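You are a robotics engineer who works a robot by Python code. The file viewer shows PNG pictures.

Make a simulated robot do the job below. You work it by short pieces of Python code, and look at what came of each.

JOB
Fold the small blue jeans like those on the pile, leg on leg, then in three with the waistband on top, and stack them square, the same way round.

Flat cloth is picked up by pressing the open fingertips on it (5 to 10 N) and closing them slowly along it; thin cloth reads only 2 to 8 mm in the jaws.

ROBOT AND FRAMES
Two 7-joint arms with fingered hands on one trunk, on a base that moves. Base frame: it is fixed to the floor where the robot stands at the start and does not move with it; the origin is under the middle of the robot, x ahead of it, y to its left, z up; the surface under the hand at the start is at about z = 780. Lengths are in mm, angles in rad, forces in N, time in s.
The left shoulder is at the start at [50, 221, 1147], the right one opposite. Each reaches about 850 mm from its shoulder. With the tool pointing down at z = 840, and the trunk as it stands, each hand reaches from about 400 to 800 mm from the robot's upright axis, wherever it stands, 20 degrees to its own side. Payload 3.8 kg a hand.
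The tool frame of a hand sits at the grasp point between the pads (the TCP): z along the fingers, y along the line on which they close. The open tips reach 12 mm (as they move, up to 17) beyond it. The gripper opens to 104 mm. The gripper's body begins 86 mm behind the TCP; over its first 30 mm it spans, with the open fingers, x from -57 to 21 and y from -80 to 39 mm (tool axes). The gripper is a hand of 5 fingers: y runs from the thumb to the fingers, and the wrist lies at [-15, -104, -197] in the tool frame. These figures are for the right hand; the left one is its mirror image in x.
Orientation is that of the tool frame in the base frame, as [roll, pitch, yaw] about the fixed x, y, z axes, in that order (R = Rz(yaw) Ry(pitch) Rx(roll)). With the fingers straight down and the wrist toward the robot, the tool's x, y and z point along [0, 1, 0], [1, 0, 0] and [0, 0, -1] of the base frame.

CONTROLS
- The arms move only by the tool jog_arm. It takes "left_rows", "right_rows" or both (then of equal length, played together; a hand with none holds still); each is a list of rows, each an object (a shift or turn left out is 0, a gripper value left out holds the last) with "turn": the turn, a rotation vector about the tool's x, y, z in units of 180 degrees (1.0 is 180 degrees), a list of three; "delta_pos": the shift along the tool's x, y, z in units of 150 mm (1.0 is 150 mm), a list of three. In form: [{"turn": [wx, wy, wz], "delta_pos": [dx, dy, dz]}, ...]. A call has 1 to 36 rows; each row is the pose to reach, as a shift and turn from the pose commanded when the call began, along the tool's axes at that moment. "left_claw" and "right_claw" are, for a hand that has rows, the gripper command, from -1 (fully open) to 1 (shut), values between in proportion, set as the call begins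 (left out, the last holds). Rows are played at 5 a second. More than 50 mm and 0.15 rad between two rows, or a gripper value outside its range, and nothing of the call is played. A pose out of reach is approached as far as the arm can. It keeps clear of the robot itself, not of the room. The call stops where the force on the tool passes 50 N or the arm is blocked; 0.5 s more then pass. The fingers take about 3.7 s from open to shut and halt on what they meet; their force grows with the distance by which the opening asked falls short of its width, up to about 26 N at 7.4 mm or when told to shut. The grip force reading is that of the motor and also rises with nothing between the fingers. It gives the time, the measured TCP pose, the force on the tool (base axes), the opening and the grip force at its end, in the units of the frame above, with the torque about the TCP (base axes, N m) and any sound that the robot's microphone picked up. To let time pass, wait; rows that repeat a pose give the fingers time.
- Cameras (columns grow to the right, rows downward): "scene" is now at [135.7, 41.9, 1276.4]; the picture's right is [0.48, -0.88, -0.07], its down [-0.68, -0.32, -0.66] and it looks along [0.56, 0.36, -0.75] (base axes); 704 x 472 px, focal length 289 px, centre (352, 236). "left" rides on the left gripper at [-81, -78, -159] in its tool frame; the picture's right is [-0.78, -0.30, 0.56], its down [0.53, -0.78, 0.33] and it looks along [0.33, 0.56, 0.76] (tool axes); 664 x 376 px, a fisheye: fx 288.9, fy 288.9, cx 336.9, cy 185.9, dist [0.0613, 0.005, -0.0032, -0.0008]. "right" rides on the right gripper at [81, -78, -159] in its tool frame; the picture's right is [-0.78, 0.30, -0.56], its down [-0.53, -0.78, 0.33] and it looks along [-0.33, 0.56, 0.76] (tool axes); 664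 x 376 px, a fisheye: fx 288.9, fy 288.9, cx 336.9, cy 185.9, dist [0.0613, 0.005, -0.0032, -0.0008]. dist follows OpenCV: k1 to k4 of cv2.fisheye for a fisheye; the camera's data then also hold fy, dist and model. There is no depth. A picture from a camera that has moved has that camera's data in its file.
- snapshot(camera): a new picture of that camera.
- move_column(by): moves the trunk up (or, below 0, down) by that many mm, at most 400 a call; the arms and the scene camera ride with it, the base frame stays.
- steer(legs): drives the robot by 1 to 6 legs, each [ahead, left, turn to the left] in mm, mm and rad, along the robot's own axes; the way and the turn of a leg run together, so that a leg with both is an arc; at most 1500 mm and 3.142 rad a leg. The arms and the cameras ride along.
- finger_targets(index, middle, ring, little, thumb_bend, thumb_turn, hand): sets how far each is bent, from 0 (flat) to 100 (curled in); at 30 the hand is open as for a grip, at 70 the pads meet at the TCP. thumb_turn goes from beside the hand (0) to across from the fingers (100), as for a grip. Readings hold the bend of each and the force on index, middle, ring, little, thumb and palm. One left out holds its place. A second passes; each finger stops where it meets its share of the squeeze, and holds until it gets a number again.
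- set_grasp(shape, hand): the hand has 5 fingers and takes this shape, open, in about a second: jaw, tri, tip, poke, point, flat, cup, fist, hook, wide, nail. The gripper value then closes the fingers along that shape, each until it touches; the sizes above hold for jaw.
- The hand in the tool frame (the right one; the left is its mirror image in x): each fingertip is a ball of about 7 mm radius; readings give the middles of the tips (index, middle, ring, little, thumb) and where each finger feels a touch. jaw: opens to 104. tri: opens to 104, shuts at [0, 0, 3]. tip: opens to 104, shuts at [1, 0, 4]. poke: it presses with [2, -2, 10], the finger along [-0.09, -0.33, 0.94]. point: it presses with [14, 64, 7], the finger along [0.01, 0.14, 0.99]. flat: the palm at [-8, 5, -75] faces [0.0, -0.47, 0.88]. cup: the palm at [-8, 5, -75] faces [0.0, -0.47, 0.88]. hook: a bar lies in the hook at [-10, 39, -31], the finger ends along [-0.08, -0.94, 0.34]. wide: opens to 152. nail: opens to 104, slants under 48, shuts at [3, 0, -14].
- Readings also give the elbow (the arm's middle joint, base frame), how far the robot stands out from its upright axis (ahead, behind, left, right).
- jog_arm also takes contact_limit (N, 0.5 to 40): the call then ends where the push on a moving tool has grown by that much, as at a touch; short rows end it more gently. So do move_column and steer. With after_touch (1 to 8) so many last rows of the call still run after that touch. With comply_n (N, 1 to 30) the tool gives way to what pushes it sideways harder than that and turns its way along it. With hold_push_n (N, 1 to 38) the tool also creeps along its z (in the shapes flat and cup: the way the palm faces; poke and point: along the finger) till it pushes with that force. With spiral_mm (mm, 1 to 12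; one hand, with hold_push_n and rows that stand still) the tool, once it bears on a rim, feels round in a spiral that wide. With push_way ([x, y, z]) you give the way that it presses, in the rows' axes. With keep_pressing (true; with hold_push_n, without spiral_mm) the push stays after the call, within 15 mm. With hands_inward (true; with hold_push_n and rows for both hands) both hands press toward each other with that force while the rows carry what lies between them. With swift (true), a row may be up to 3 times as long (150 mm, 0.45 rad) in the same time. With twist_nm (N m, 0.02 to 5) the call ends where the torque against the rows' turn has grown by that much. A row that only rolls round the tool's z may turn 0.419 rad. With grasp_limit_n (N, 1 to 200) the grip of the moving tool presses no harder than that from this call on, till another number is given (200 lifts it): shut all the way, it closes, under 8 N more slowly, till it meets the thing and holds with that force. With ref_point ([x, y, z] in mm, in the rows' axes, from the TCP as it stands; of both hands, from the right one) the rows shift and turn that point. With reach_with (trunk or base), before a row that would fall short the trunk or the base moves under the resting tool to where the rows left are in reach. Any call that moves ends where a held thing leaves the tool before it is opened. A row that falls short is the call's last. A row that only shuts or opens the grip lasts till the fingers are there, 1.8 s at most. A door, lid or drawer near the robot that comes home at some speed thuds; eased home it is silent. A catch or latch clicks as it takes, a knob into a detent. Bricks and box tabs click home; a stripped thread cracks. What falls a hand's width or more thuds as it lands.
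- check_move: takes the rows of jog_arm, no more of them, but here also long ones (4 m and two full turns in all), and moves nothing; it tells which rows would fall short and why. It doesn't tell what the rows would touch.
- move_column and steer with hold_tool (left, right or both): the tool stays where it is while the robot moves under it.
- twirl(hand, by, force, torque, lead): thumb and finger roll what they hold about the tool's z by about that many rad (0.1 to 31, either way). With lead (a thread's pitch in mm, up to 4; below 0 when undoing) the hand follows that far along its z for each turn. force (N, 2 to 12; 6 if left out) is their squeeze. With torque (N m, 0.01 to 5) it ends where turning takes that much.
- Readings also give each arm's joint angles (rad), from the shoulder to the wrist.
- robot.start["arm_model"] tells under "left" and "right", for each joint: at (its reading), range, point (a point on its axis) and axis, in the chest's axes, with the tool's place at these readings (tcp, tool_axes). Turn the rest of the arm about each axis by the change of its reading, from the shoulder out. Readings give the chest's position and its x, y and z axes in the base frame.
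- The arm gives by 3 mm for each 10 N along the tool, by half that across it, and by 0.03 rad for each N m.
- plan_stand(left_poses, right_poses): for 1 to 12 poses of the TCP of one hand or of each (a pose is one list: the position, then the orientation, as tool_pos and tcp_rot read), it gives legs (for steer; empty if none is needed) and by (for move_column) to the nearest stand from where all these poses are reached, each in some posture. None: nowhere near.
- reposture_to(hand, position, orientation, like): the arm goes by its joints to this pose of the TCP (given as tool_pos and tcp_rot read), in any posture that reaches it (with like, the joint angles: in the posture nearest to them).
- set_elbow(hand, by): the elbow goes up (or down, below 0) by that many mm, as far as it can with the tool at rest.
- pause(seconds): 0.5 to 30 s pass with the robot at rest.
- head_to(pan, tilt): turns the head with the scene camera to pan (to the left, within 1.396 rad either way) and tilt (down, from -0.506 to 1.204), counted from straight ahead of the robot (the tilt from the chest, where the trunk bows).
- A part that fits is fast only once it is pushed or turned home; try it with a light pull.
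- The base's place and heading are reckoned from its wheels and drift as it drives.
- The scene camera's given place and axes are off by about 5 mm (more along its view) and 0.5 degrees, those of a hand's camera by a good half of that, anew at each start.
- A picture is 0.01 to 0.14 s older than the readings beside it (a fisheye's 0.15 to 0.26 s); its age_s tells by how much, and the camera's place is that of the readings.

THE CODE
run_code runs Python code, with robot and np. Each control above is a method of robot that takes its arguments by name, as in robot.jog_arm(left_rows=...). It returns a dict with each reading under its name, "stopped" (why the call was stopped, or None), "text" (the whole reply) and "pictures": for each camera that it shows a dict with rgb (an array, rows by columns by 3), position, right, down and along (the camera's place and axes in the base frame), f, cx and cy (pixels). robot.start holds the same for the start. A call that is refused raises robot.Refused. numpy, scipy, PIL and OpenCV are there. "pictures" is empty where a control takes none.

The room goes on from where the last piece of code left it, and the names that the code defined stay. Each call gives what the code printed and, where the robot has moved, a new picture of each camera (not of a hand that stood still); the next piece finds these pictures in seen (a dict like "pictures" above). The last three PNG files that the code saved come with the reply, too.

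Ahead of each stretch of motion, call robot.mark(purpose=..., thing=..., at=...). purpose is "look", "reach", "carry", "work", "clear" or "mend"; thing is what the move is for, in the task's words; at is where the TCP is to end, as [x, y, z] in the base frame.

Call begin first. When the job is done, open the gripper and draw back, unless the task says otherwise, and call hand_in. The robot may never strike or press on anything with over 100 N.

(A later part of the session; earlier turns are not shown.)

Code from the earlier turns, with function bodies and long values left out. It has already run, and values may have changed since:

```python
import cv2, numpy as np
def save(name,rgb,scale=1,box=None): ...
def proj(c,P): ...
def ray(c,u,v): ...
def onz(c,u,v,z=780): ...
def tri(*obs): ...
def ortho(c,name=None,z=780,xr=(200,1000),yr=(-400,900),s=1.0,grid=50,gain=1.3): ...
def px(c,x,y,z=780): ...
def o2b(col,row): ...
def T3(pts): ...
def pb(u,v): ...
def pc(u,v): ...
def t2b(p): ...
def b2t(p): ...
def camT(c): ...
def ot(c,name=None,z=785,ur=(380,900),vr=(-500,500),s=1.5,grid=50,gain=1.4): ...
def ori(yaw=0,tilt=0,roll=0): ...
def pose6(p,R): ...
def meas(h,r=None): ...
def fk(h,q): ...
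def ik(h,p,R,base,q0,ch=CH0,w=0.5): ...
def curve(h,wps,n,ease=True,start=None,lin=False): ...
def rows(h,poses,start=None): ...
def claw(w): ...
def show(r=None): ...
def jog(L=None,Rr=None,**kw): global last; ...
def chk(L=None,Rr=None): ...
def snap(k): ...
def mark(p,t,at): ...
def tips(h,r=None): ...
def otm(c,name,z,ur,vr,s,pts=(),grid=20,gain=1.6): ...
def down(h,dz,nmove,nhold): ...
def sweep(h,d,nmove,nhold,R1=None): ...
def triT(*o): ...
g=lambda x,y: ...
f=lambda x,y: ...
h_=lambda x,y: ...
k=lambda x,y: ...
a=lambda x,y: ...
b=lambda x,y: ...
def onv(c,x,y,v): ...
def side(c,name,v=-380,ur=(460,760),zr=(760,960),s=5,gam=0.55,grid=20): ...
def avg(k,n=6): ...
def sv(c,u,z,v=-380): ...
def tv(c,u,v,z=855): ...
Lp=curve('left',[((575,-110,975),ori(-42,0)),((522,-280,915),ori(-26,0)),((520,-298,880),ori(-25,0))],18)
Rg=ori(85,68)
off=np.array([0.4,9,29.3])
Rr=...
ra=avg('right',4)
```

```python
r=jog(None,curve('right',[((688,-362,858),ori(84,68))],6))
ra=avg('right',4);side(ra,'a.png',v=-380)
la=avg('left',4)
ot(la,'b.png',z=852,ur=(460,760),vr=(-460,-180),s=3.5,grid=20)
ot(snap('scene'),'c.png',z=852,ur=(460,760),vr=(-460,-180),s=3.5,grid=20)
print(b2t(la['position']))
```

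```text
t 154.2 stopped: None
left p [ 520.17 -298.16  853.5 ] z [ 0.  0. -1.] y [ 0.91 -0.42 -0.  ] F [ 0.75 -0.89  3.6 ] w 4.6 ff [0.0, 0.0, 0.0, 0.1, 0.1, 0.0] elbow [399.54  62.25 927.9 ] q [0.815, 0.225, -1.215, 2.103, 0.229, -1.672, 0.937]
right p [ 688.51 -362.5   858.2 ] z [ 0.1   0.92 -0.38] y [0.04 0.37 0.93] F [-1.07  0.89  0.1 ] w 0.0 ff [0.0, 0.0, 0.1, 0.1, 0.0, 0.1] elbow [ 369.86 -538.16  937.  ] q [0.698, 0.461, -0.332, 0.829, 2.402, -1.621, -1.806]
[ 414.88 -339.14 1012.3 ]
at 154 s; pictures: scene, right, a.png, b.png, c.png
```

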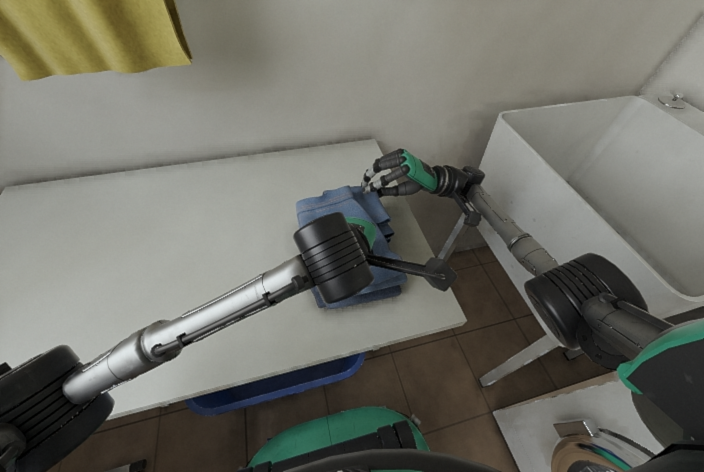

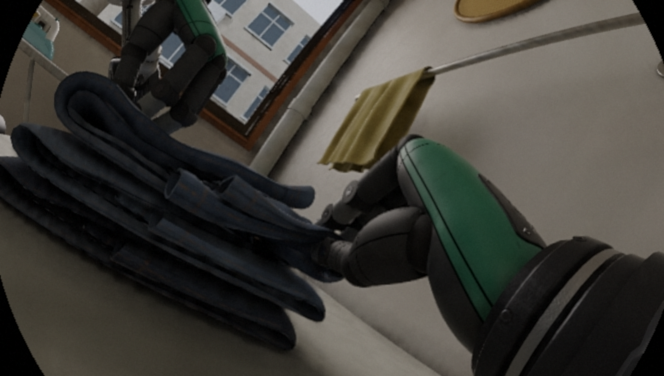

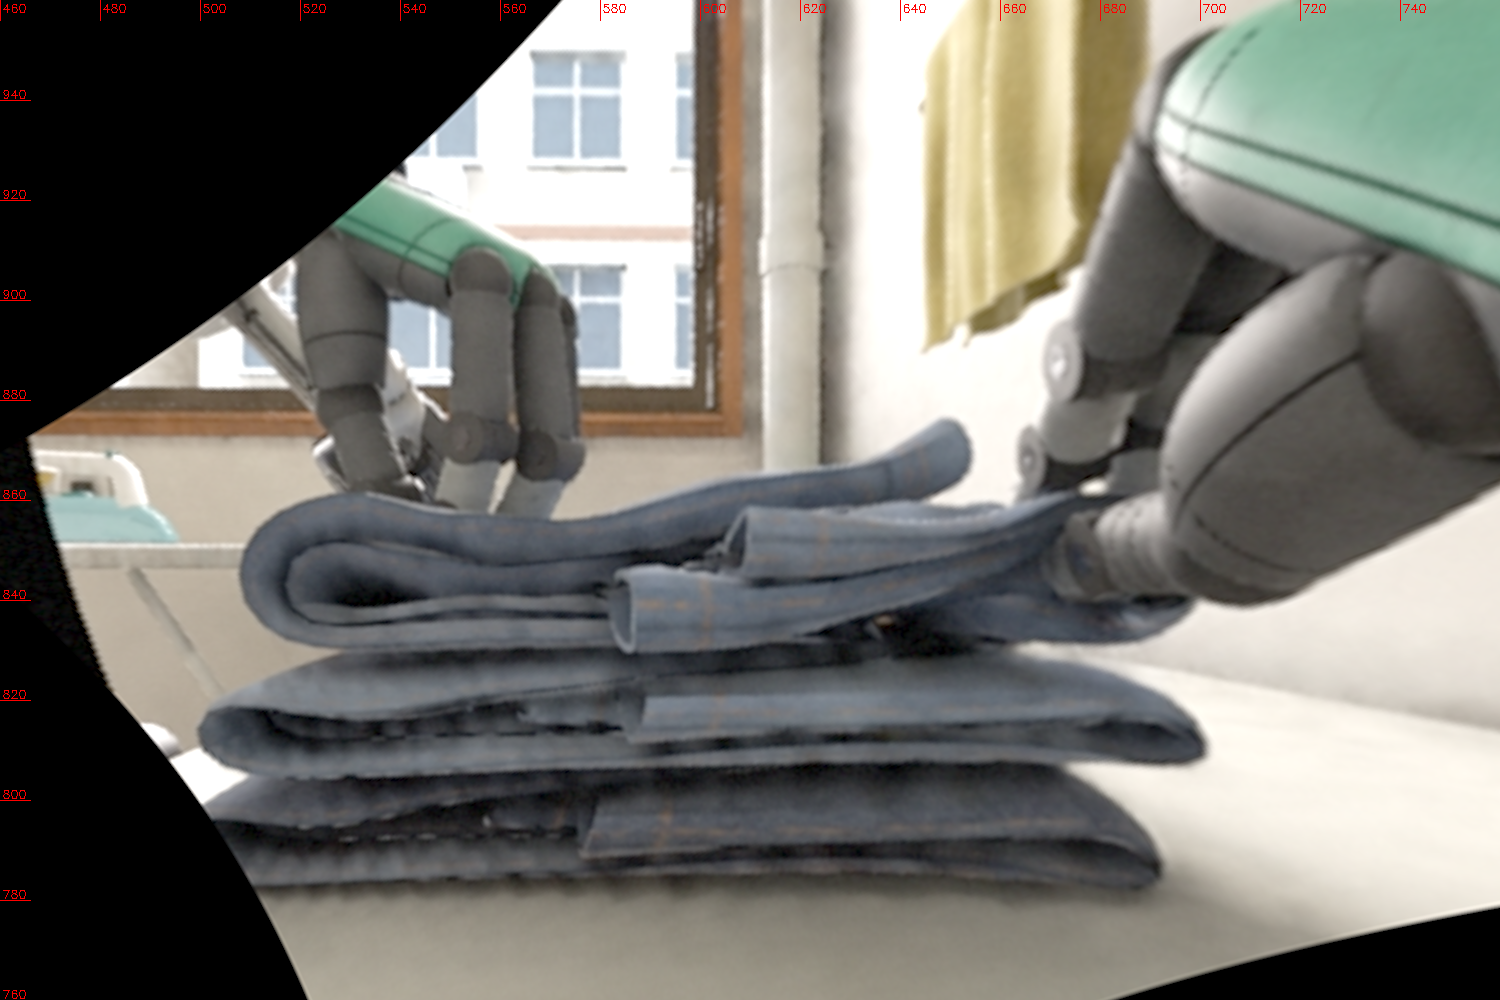

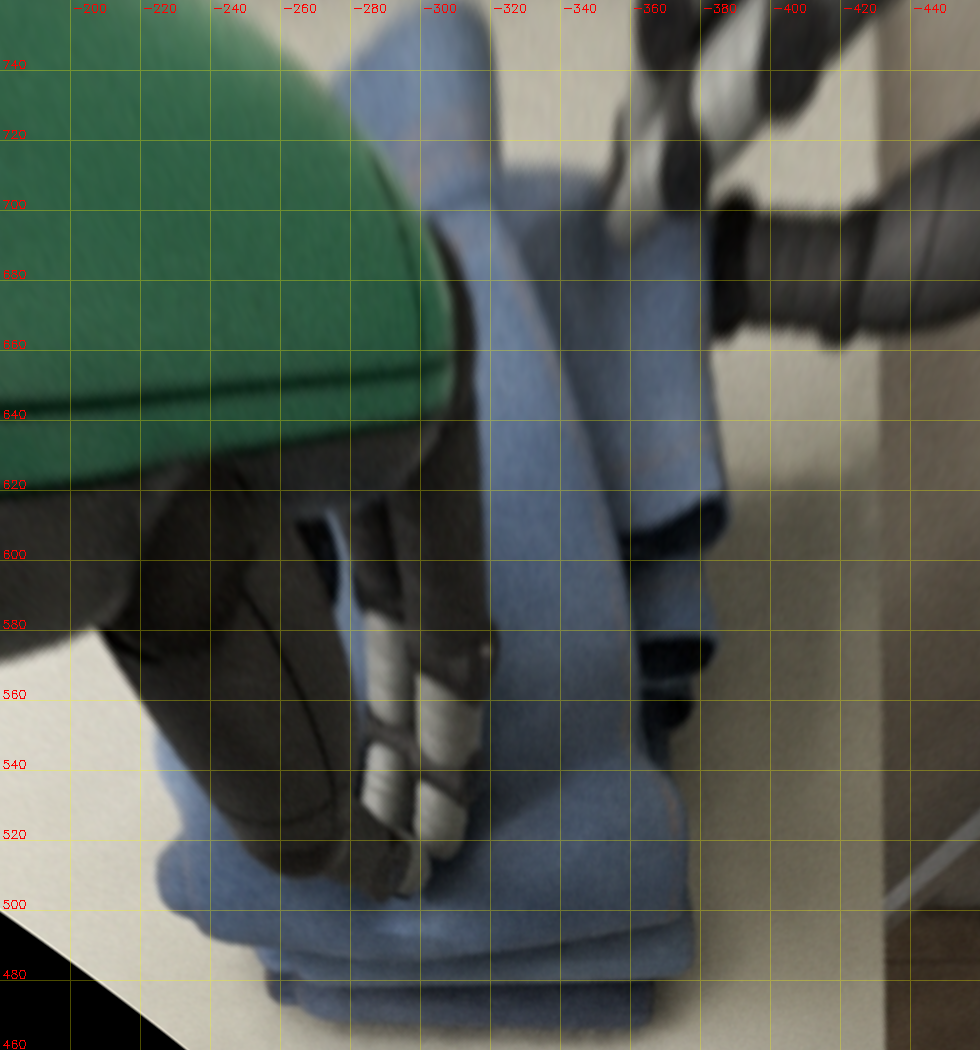

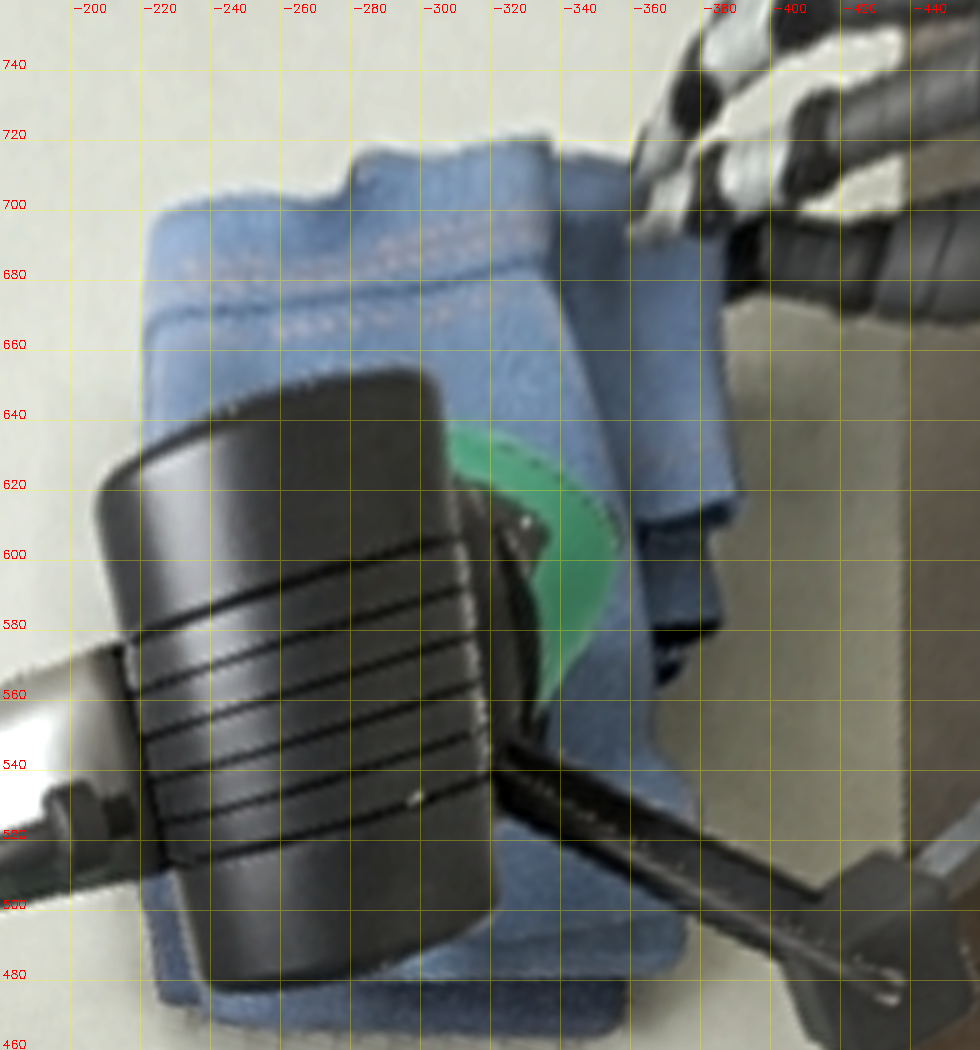

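```python
import inspect
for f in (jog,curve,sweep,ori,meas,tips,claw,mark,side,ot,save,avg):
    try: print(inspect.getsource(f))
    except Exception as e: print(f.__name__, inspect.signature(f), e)
c=snap('scene'); r_=snap('right'); l_=snap('left')
print(type(c), c.keys() if hasattr(c,'keys') else None)
print(meas('right'),meas('left'))
print(tips('right')); print(tips('left'))
from PIL import Image
for n,p in (('s',c),('r',r_),('l',l_)):
    im=Image.fromarray(p['rgb']); im=im.resize((im.width*2,im.height*2),Image.LANCZOS); im.save(n+'.png')
```

```text
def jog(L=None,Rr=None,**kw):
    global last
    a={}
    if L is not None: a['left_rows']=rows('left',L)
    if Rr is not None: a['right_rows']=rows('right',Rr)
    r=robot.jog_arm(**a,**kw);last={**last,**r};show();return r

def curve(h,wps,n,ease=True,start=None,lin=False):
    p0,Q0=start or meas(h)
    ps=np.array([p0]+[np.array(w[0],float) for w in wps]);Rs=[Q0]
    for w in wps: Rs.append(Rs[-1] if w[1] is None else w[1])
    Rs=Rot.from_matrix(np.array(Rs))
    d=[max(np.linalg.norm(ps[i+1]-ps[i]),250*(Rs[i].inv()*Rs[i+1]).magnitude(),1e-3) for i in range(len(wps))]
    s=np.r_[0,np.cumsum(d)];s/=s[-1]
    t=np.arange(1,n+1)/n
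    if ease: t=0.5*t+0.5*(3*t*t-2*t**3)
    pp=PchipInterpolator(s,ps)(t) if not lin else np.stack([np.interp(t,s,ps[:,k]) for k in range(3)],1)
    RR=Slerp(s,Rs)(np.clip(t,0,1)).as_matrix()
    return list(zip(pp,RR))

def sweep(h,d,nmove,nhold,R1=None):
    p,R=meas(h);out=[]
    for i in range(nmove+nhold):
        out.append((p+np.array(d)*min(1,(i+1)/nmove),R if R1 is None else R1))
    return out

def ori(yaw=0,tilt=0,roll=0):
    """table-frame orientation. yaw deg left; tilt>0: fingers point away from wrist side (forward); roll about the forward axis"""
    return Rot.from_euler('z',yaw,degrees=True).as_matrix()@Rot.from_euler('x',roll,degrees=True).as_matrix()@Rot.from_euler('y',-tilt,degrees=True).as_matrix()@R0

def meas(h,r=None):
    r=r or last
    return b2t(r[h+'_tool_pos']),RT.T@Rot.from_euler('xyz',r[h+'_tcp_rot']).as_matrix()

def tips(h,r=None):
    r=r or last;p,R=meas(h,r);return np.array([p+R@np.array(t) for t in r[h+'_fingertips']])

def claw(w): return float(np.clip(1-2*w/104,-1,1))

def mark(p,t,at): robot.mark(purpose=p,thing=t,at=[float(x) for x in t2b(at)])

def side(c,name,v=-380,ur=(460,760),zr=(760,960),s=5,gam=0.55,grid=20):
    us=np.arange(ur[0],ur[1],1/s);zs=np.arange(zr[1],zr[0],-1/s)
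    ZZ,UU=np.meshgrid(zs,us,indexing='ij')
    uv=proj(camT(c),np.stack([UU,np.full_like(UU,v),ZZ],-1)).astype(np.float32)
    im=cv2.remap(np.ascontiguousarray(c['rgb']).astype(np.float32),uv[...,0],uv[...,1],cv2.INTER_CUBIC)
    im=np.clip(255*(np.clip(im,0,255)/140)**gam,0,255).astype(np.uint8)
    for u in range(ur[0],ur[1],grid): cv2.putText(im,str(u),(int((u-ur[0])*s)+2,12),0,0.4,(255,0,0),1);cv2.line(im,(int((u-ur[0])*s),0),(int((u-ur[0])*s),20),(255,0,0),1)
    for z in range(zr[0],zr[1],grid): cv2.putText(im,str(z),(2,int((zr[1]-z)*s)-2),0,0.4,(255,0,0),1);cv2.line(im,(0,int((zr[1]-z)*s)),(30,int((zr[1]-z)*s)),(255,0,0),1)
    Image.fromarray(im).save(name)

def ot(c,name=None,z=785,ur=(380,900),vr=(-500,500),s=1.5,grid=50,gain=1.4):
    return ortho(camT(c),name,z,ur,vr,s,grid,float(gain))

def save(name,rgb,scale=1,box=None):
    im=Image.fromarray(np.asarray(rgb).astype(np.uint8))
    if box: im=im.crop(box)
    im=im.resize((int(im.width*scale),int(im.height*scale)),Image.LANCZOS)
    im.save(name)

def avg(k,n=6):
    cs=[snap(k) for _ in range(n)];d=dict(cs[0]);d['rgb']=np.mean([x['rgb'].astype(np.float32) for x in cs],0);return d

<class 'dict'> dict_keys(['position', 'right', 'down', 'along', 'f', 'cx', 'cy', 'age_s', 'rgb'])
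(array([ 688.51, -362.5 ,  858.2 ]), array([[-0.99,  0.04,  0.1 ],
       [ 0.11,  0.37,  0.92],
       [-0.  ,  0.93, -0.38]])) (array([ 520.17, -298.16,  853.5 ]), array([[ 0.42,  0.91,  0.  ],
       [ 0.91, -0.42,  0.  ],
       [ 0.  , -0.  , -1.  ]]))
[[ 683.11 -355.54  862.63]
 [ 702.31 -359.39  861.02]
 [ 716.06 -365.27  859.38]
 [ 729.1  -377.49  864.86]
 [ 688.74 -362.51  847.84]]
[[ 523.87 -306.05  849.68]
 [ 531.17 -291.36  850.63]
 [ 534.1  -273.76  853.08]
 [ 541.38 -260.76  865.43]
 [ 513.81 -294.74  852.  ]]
at 154 s; pictures: s.png, r.png, l.png
```

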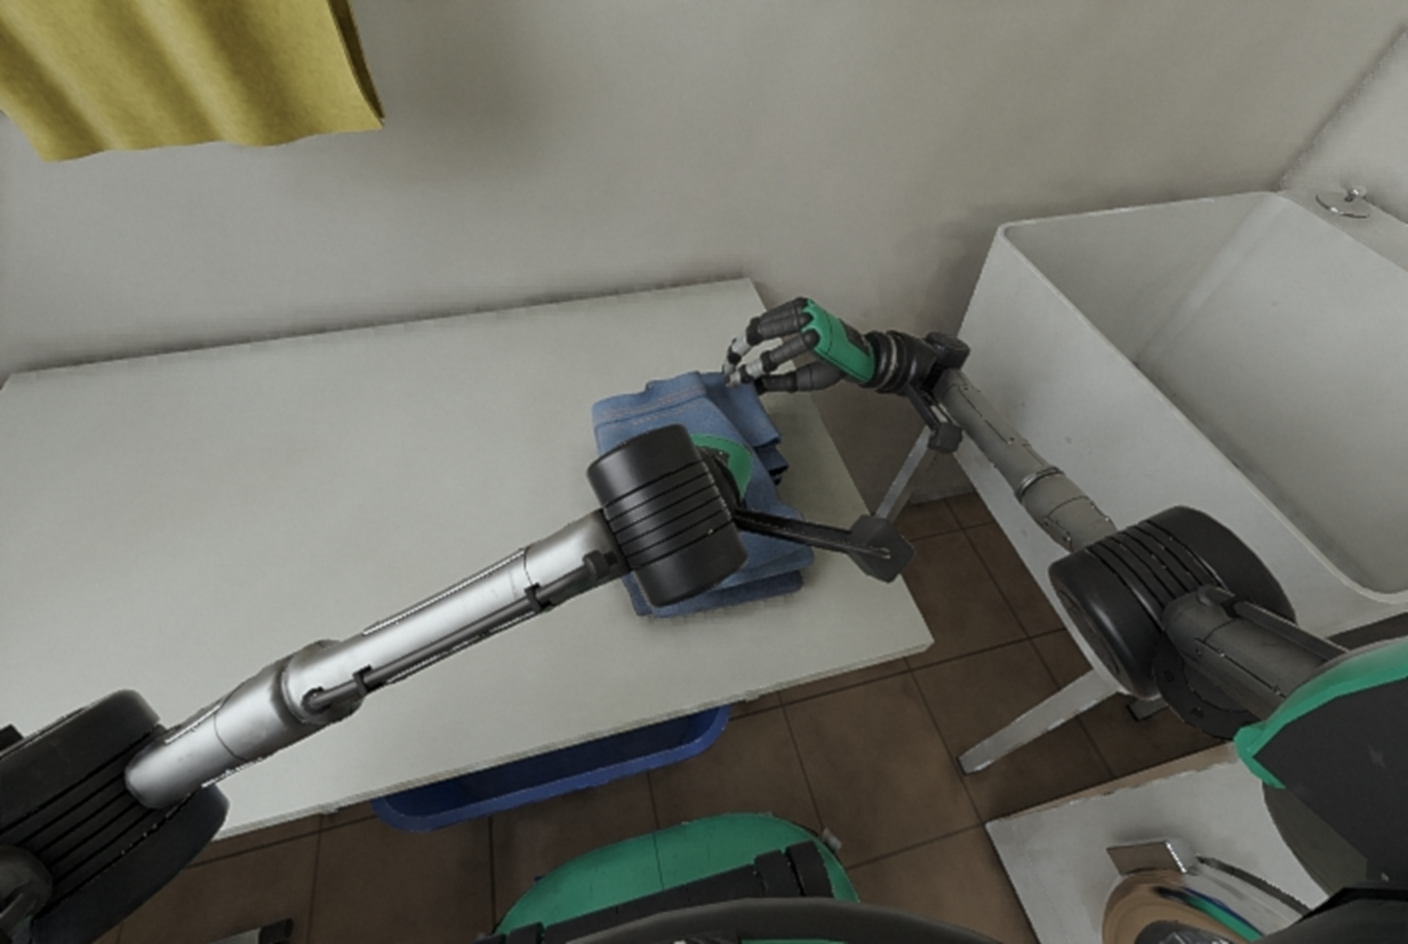

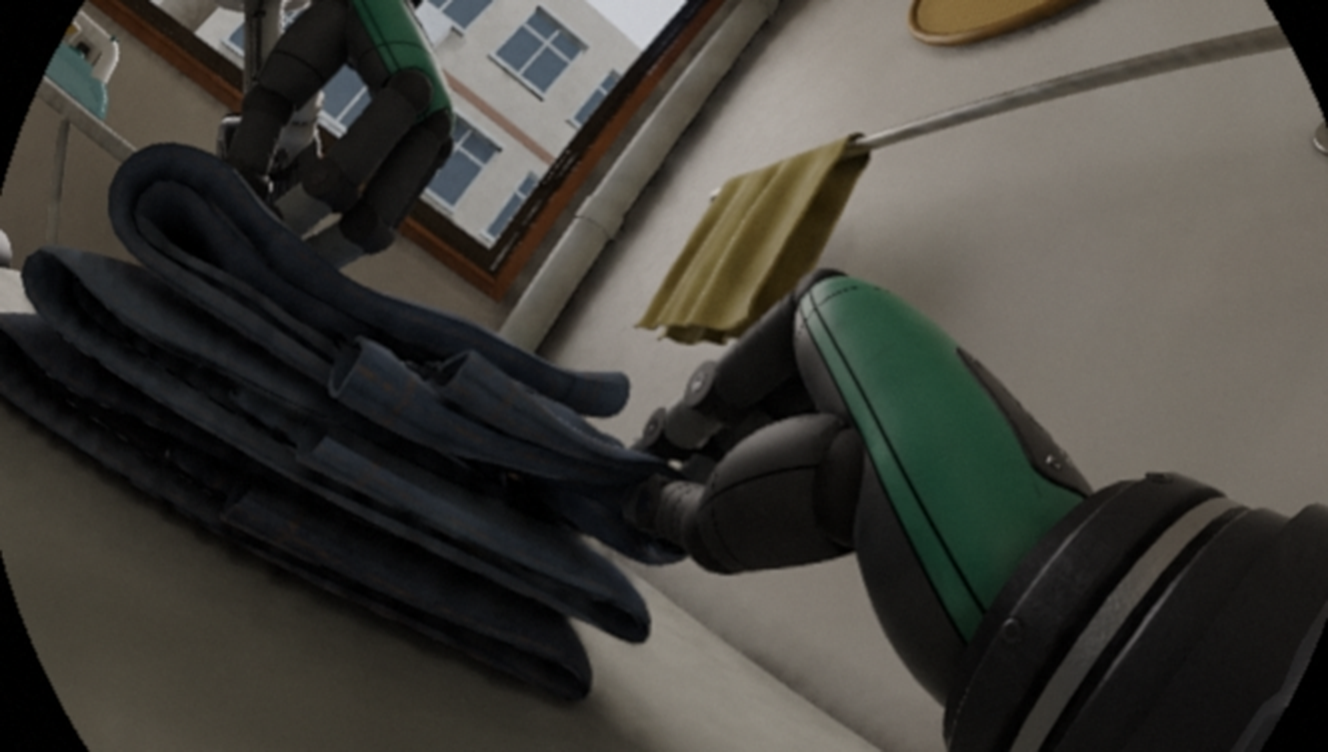

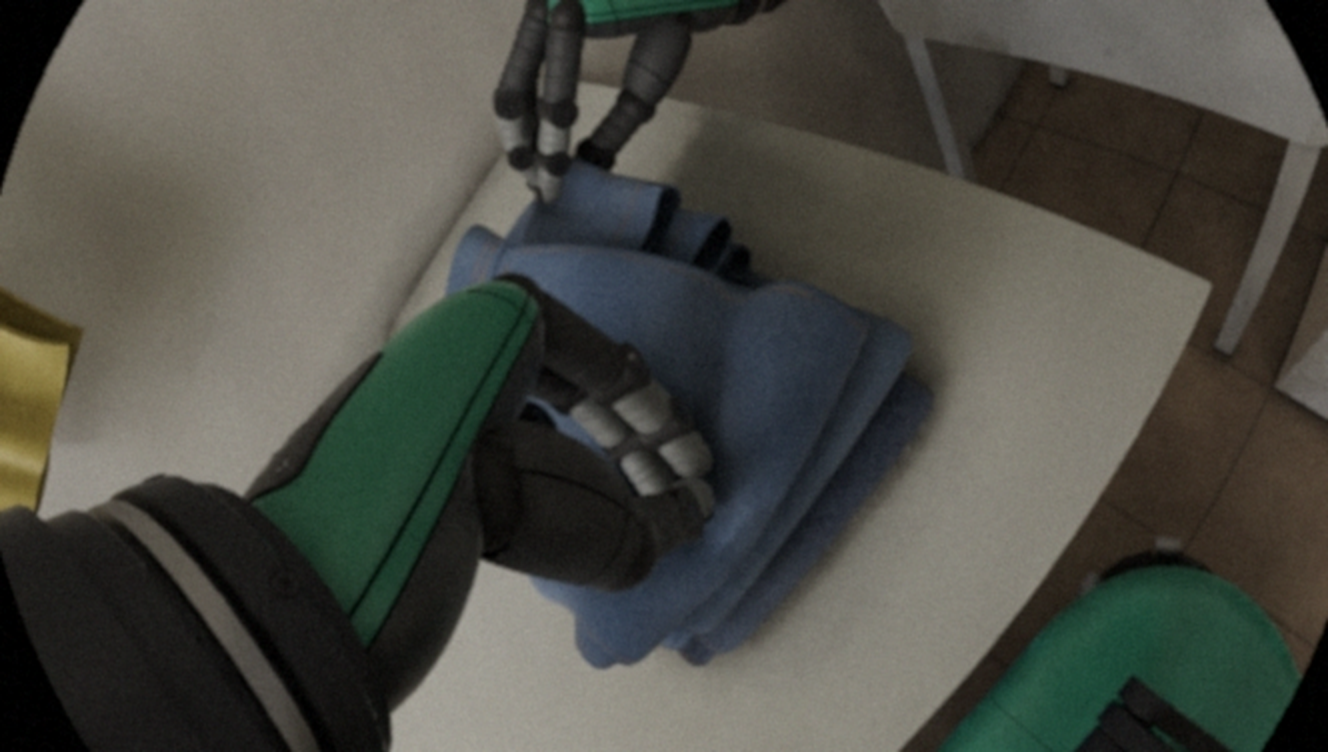

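```python
mark('clear','small blue jeans',(684,-440,872))
p,R=meas('right')
Rr=[(p+np.array(d),R) for d in [(0,0,2),(0,0,5),(0,0,8),(0,-1,9),(0,-4,9),(-1,-11,9),(-2,-21,9),(-3,-33,9),(-4,-47,10),(-5,-61,11),(-5,-73,13),(-5,-80,14)]]
r=jog(Rr=Rr,right_claw=claw(28))
c=avg('right',6); side(c,'side.png')
save('l.png',np.clip(avg('left',6)['rgb']*1.5,0,255),2.5,(150,20,520,360))
save('s.png',np.clip(avg('scene',6)['rgb']*1.3,0,255),5,(270,150,450,330))
```

```text
t 157.2 stopped: None
left p [ 520.13 -298.25  853.4 ] z [ 0.  0. -1.] y [ 0.91 -0.42 -0.  ] F [ 0.53 -0.6   3.5 ] w 4.6 ff [0.0, 0.0, 0.1, 0.1, 0.0, 0.0] elbow [399.9   63.29 928.  ] q [0.815, 0.225, -1.215, 2.103, 0.229, -1.674, 0.937]
right p [ 683.22 -442.37  872.4 ] z [ 0.1   0.92 -0.38] y [0.04 0.37 0.93] F [0.57 0.44 0.  ] w 28.7 ff [0.0, 0.1, 0.0, 0.0, 0.1, 0.0] elbow [ 382.6  -559.63  962.1 ] q [0.791, 0.534, -0.279, 0.635, 2.393, -1.812, -1.799]
at 157 s; pictures: scene, right, side.png, l.png, s.png
```

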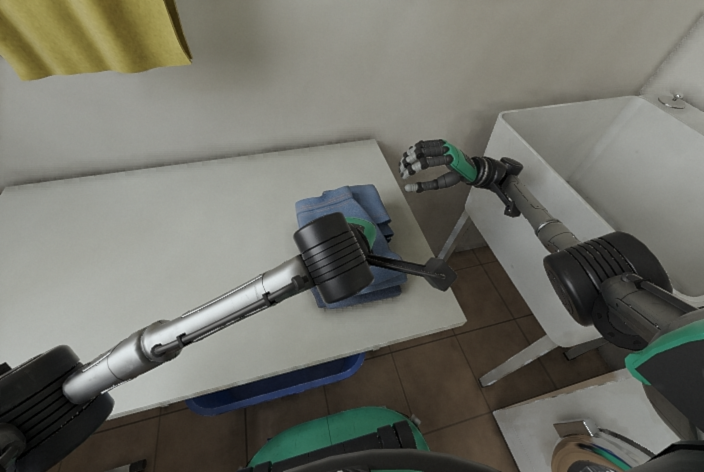

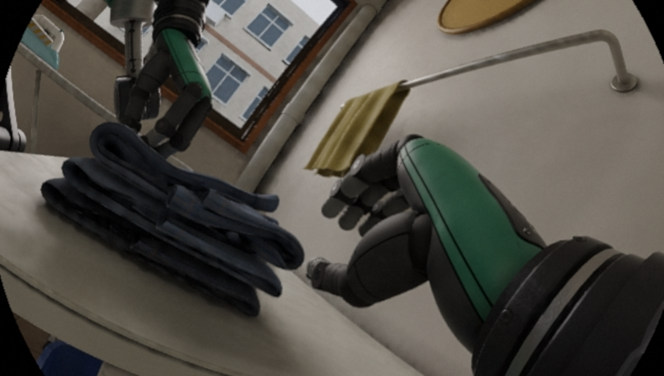

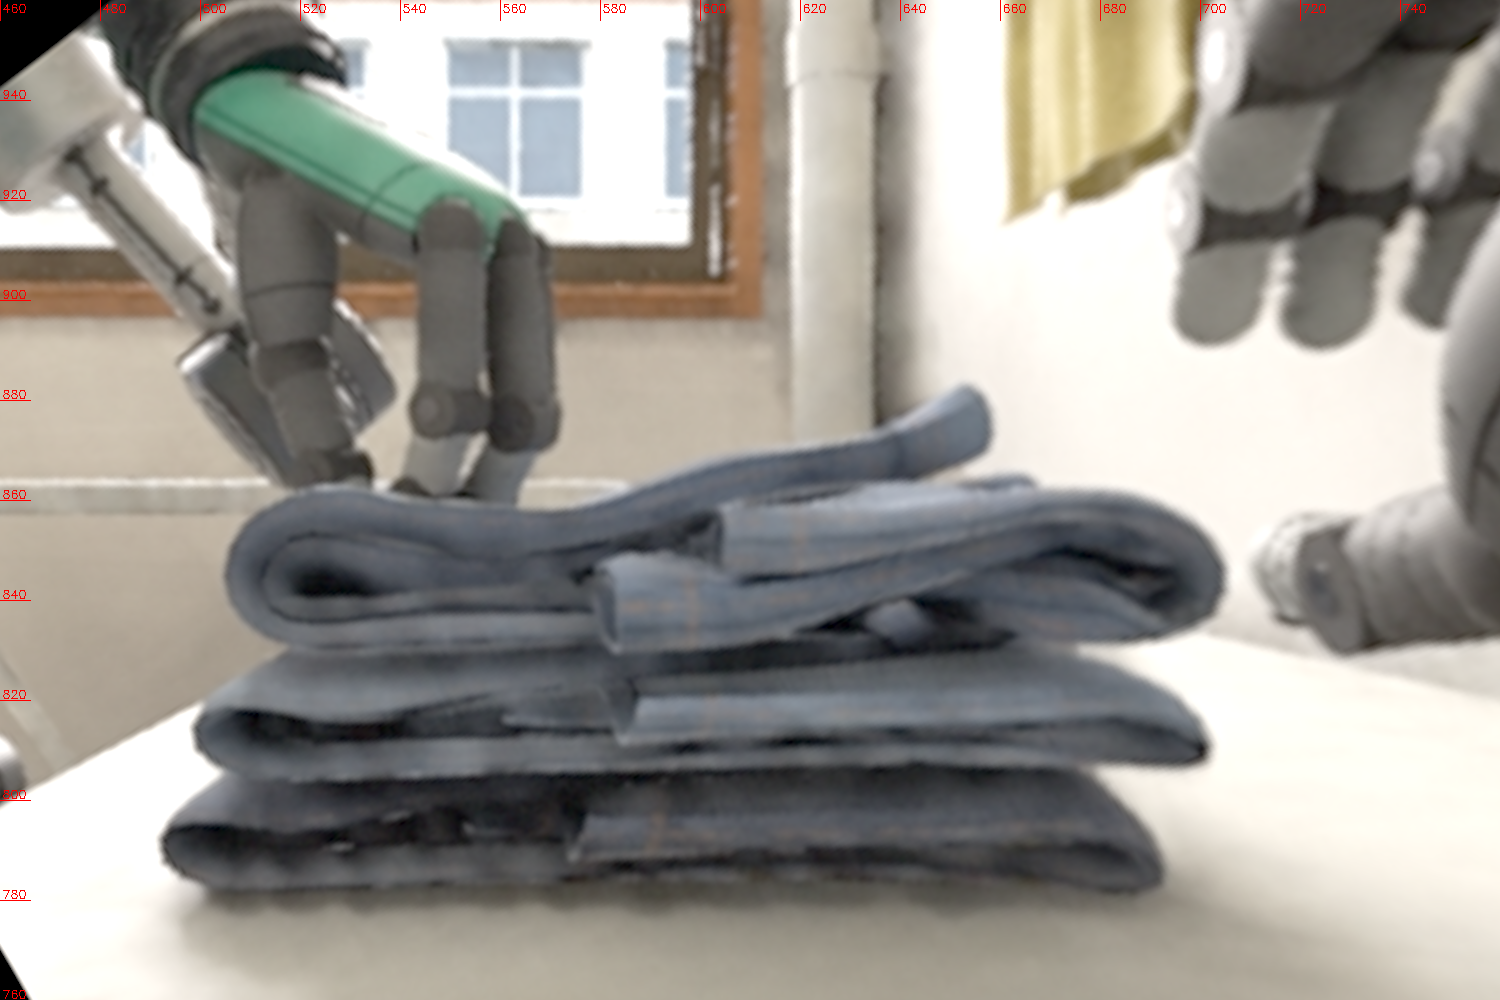

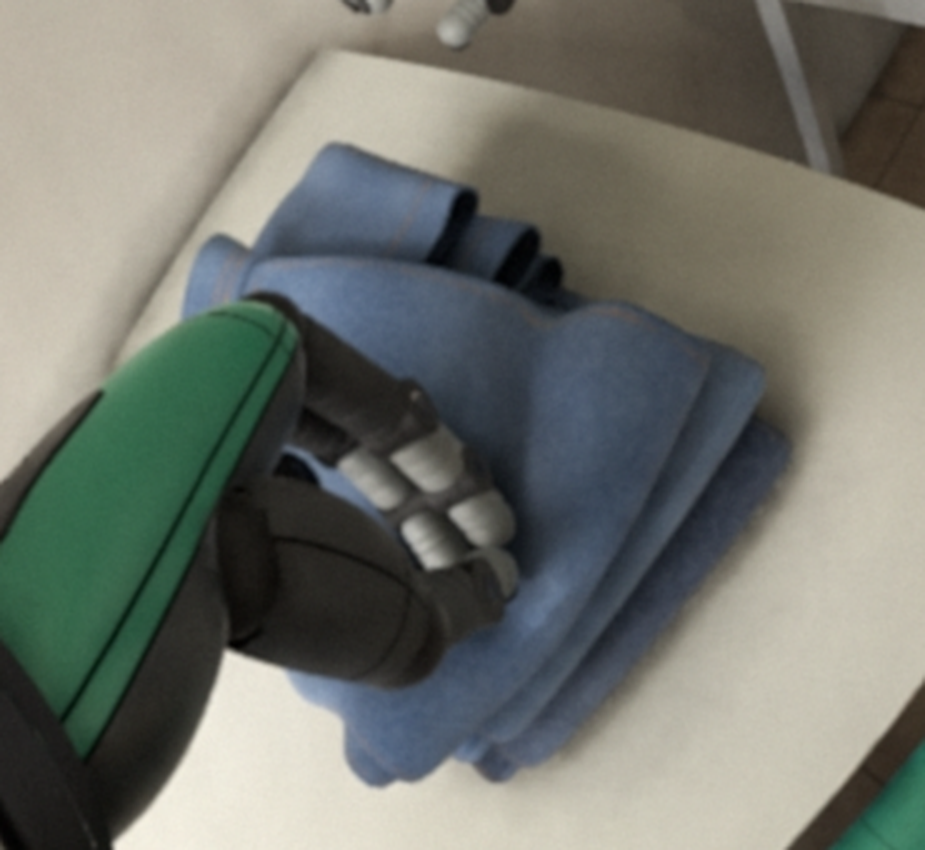

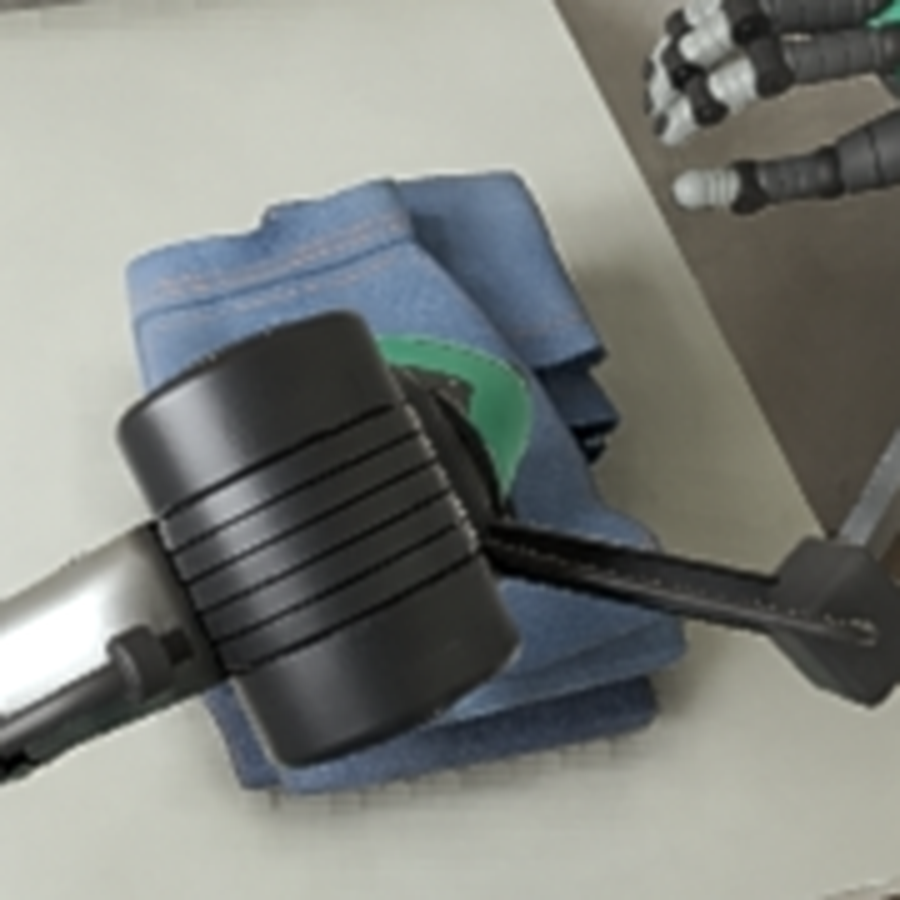

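```python
mark('clear','small blue jeans',(560,-130,985))
p,R=meas('left')
L1=[(p+np.array([0,0,z]),R) for z in (4,11,22,36)]
L=L1+curve('left',[((528,-280,935),None),((560,-130,985),ori(-35,0))],9,ease=False,start=L1[-1])
print(chk(L,None))
r=jog(L=L,left_claw=claw(70))
c=avg('right',6); side(c,'side.png')
s=avg('scene',8)
save('s.png',np.clip(s['rgb']*1.3,0,255),5,(270,150,450,330))
save('l.png',np.clip(avg('left',6)['rgb']*1.5,0,255),2)
```

```text
every row is in reach
left fingertips at the last pose, as now bent (base frame): [[577.0, 50.0, 981.0], [581.0, 67.0, 981.0], [581.0, 85.0, 984.0], [587.0, 97.0, 996.0], [565.0, 60.0, 982.0]]
None
t 160.2 stopped: None
left p [ 559.75 -128.65  984.  ] z [ 0. -0. -1.] y [ 0.82 -0.57  0.01] F [0.03 0.09 0.  ] w 69.0 ff [0.1, 0.1, 0.0, 0.0, 0.0, 0.1] elbow [389.7  200.86 997.1 ] q [0.908, 0.71, -0.658, 2.384, 0.932, -1.66, 0.572]
right p [ 683.12 -441.71  872.4 ] z [ 0.1   0.92 -0.38] y [0.04 0.37 0.93] F [0.54 0.34 0.1 ] w 28.7 ff [0.1, 0.0, 0.0, 0.0, 0.1, 0.0] elbow [ 383.05 -558.63  963.1 ] q [0.794, 0.532, -0.281, 0.628, 2.391, -1.813, -1.803]
at 160 s; pictures: scene, left, side.png, s.png, l.png
```

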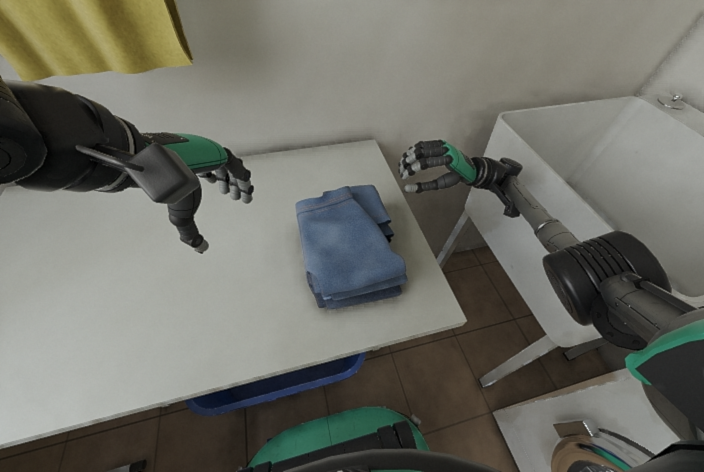

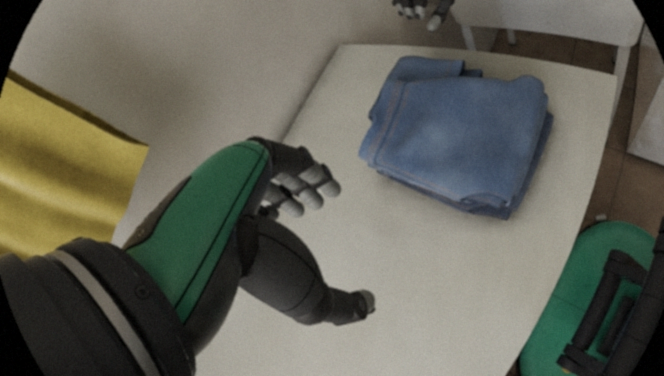

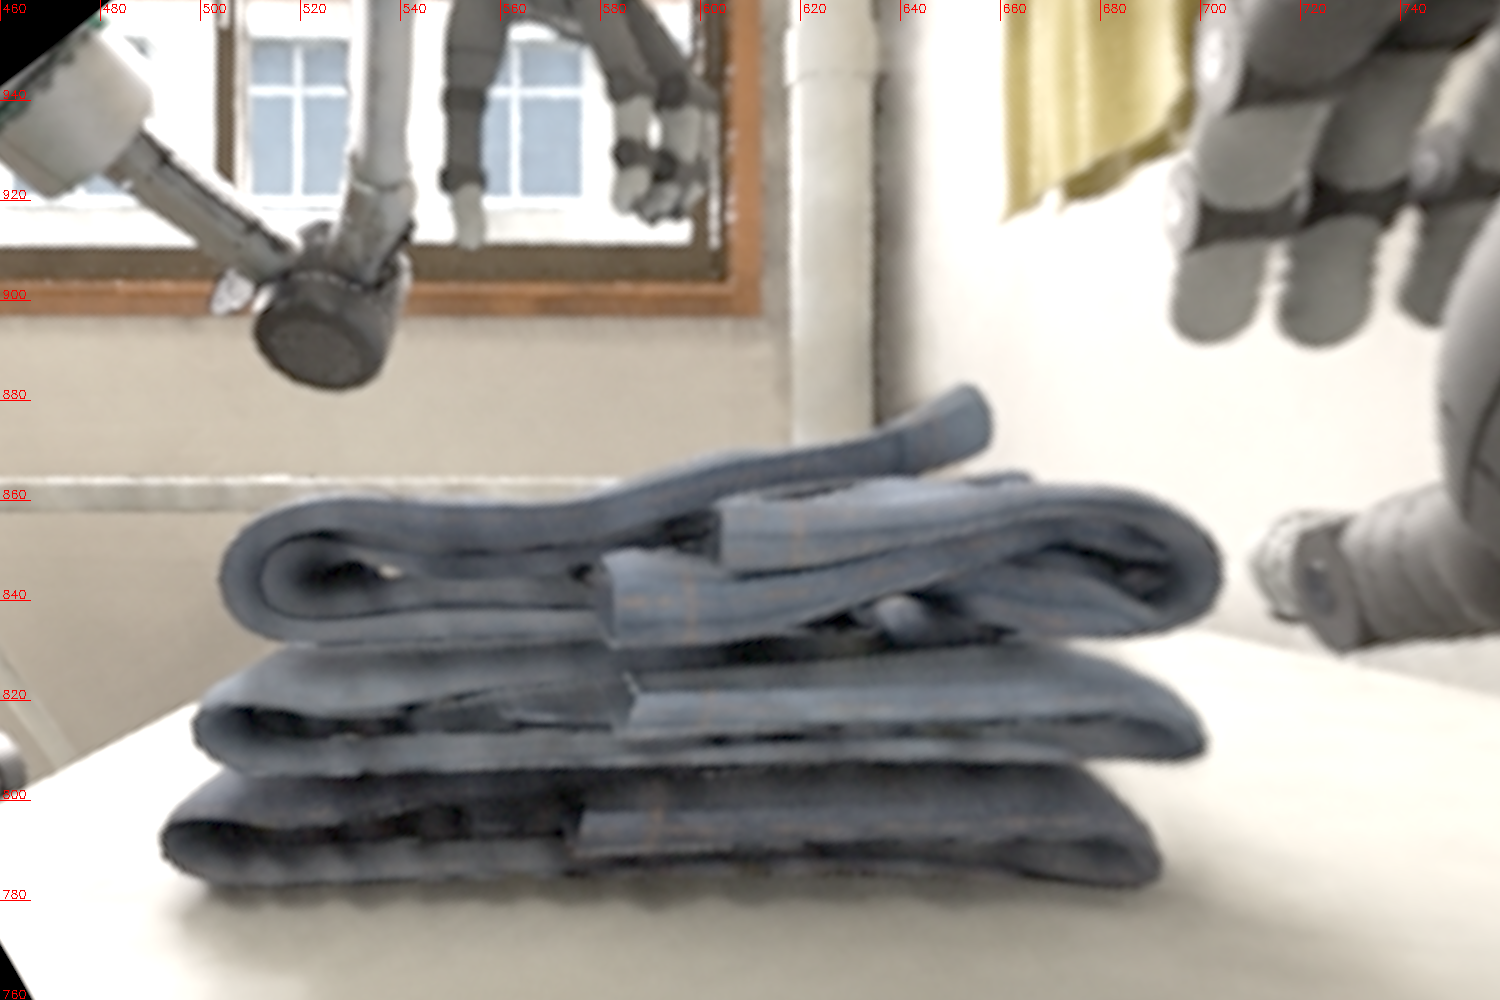

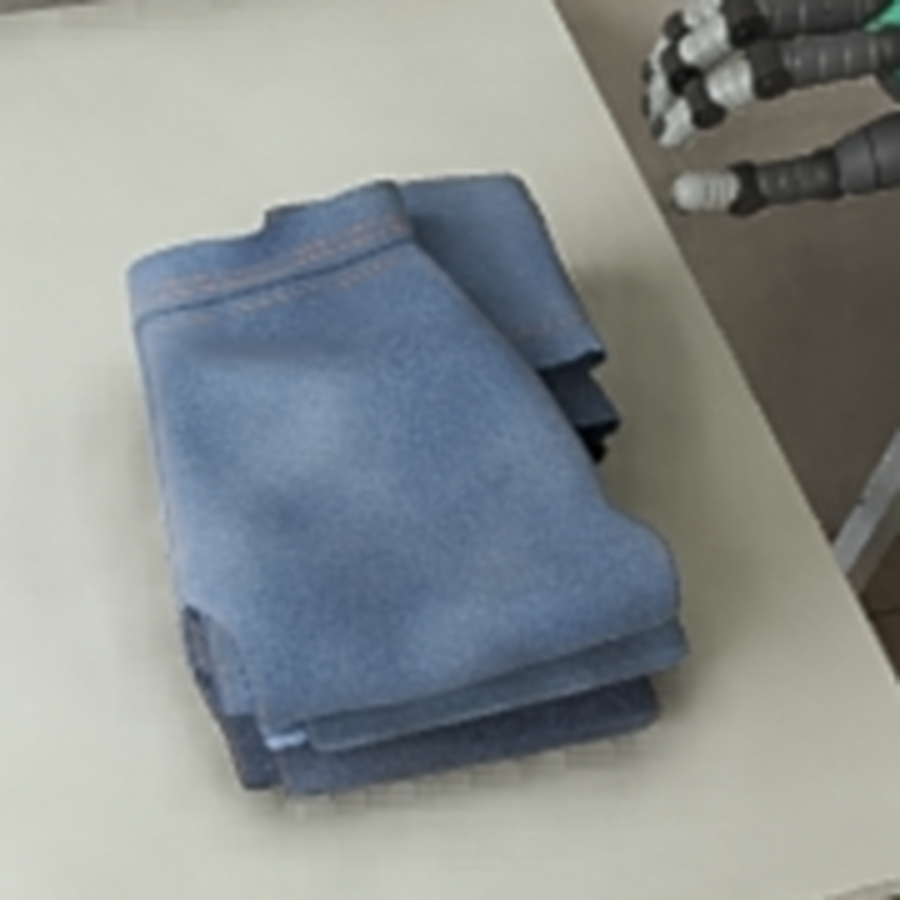

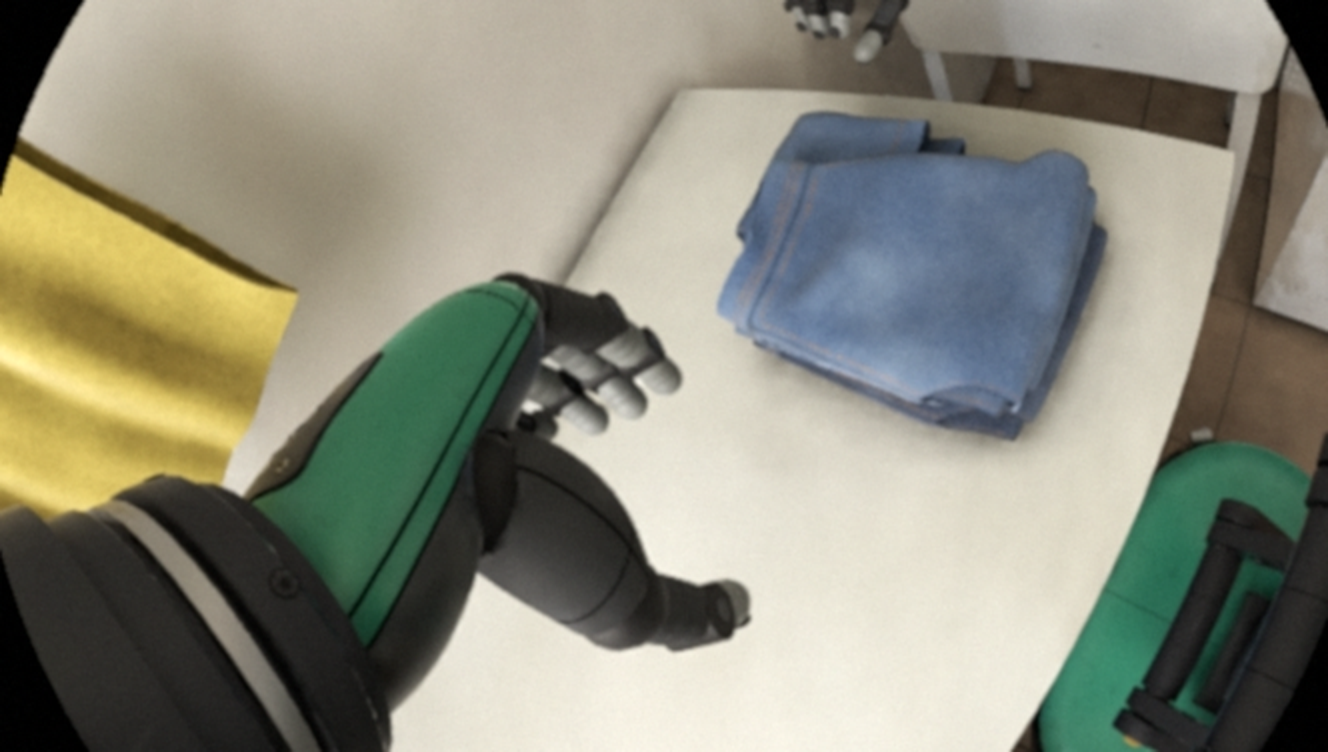

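```python
l=avg('left',10); c=avg('right',10); s=avg('scene',10)
for n,p in (('s',s),('r',c),('l',l)): print(n, b2t(p['position']))
ot(s,'o1.png',z=858,ur=(450,770),vr=(-440,-160),s=3.5,grid=20)
ot(l,'o2.png',z=858,ur=(450,770),vr=(-440,-160),s=3.5,grid=20,gain=1.6)
save('r.png',np.clip(255*(c['rgb']/140).clip(0,1)**0.55,0,255),5,(30,110,330,330))
```

```text
s [ 296.07 -216.36 1270.9 ]
r [ 583.11 -610.23  860.4 ]
l [ 448.66 -149.8  1143.2 ]
at 160 s; pictures: o1.png, o2.png, r.png
```

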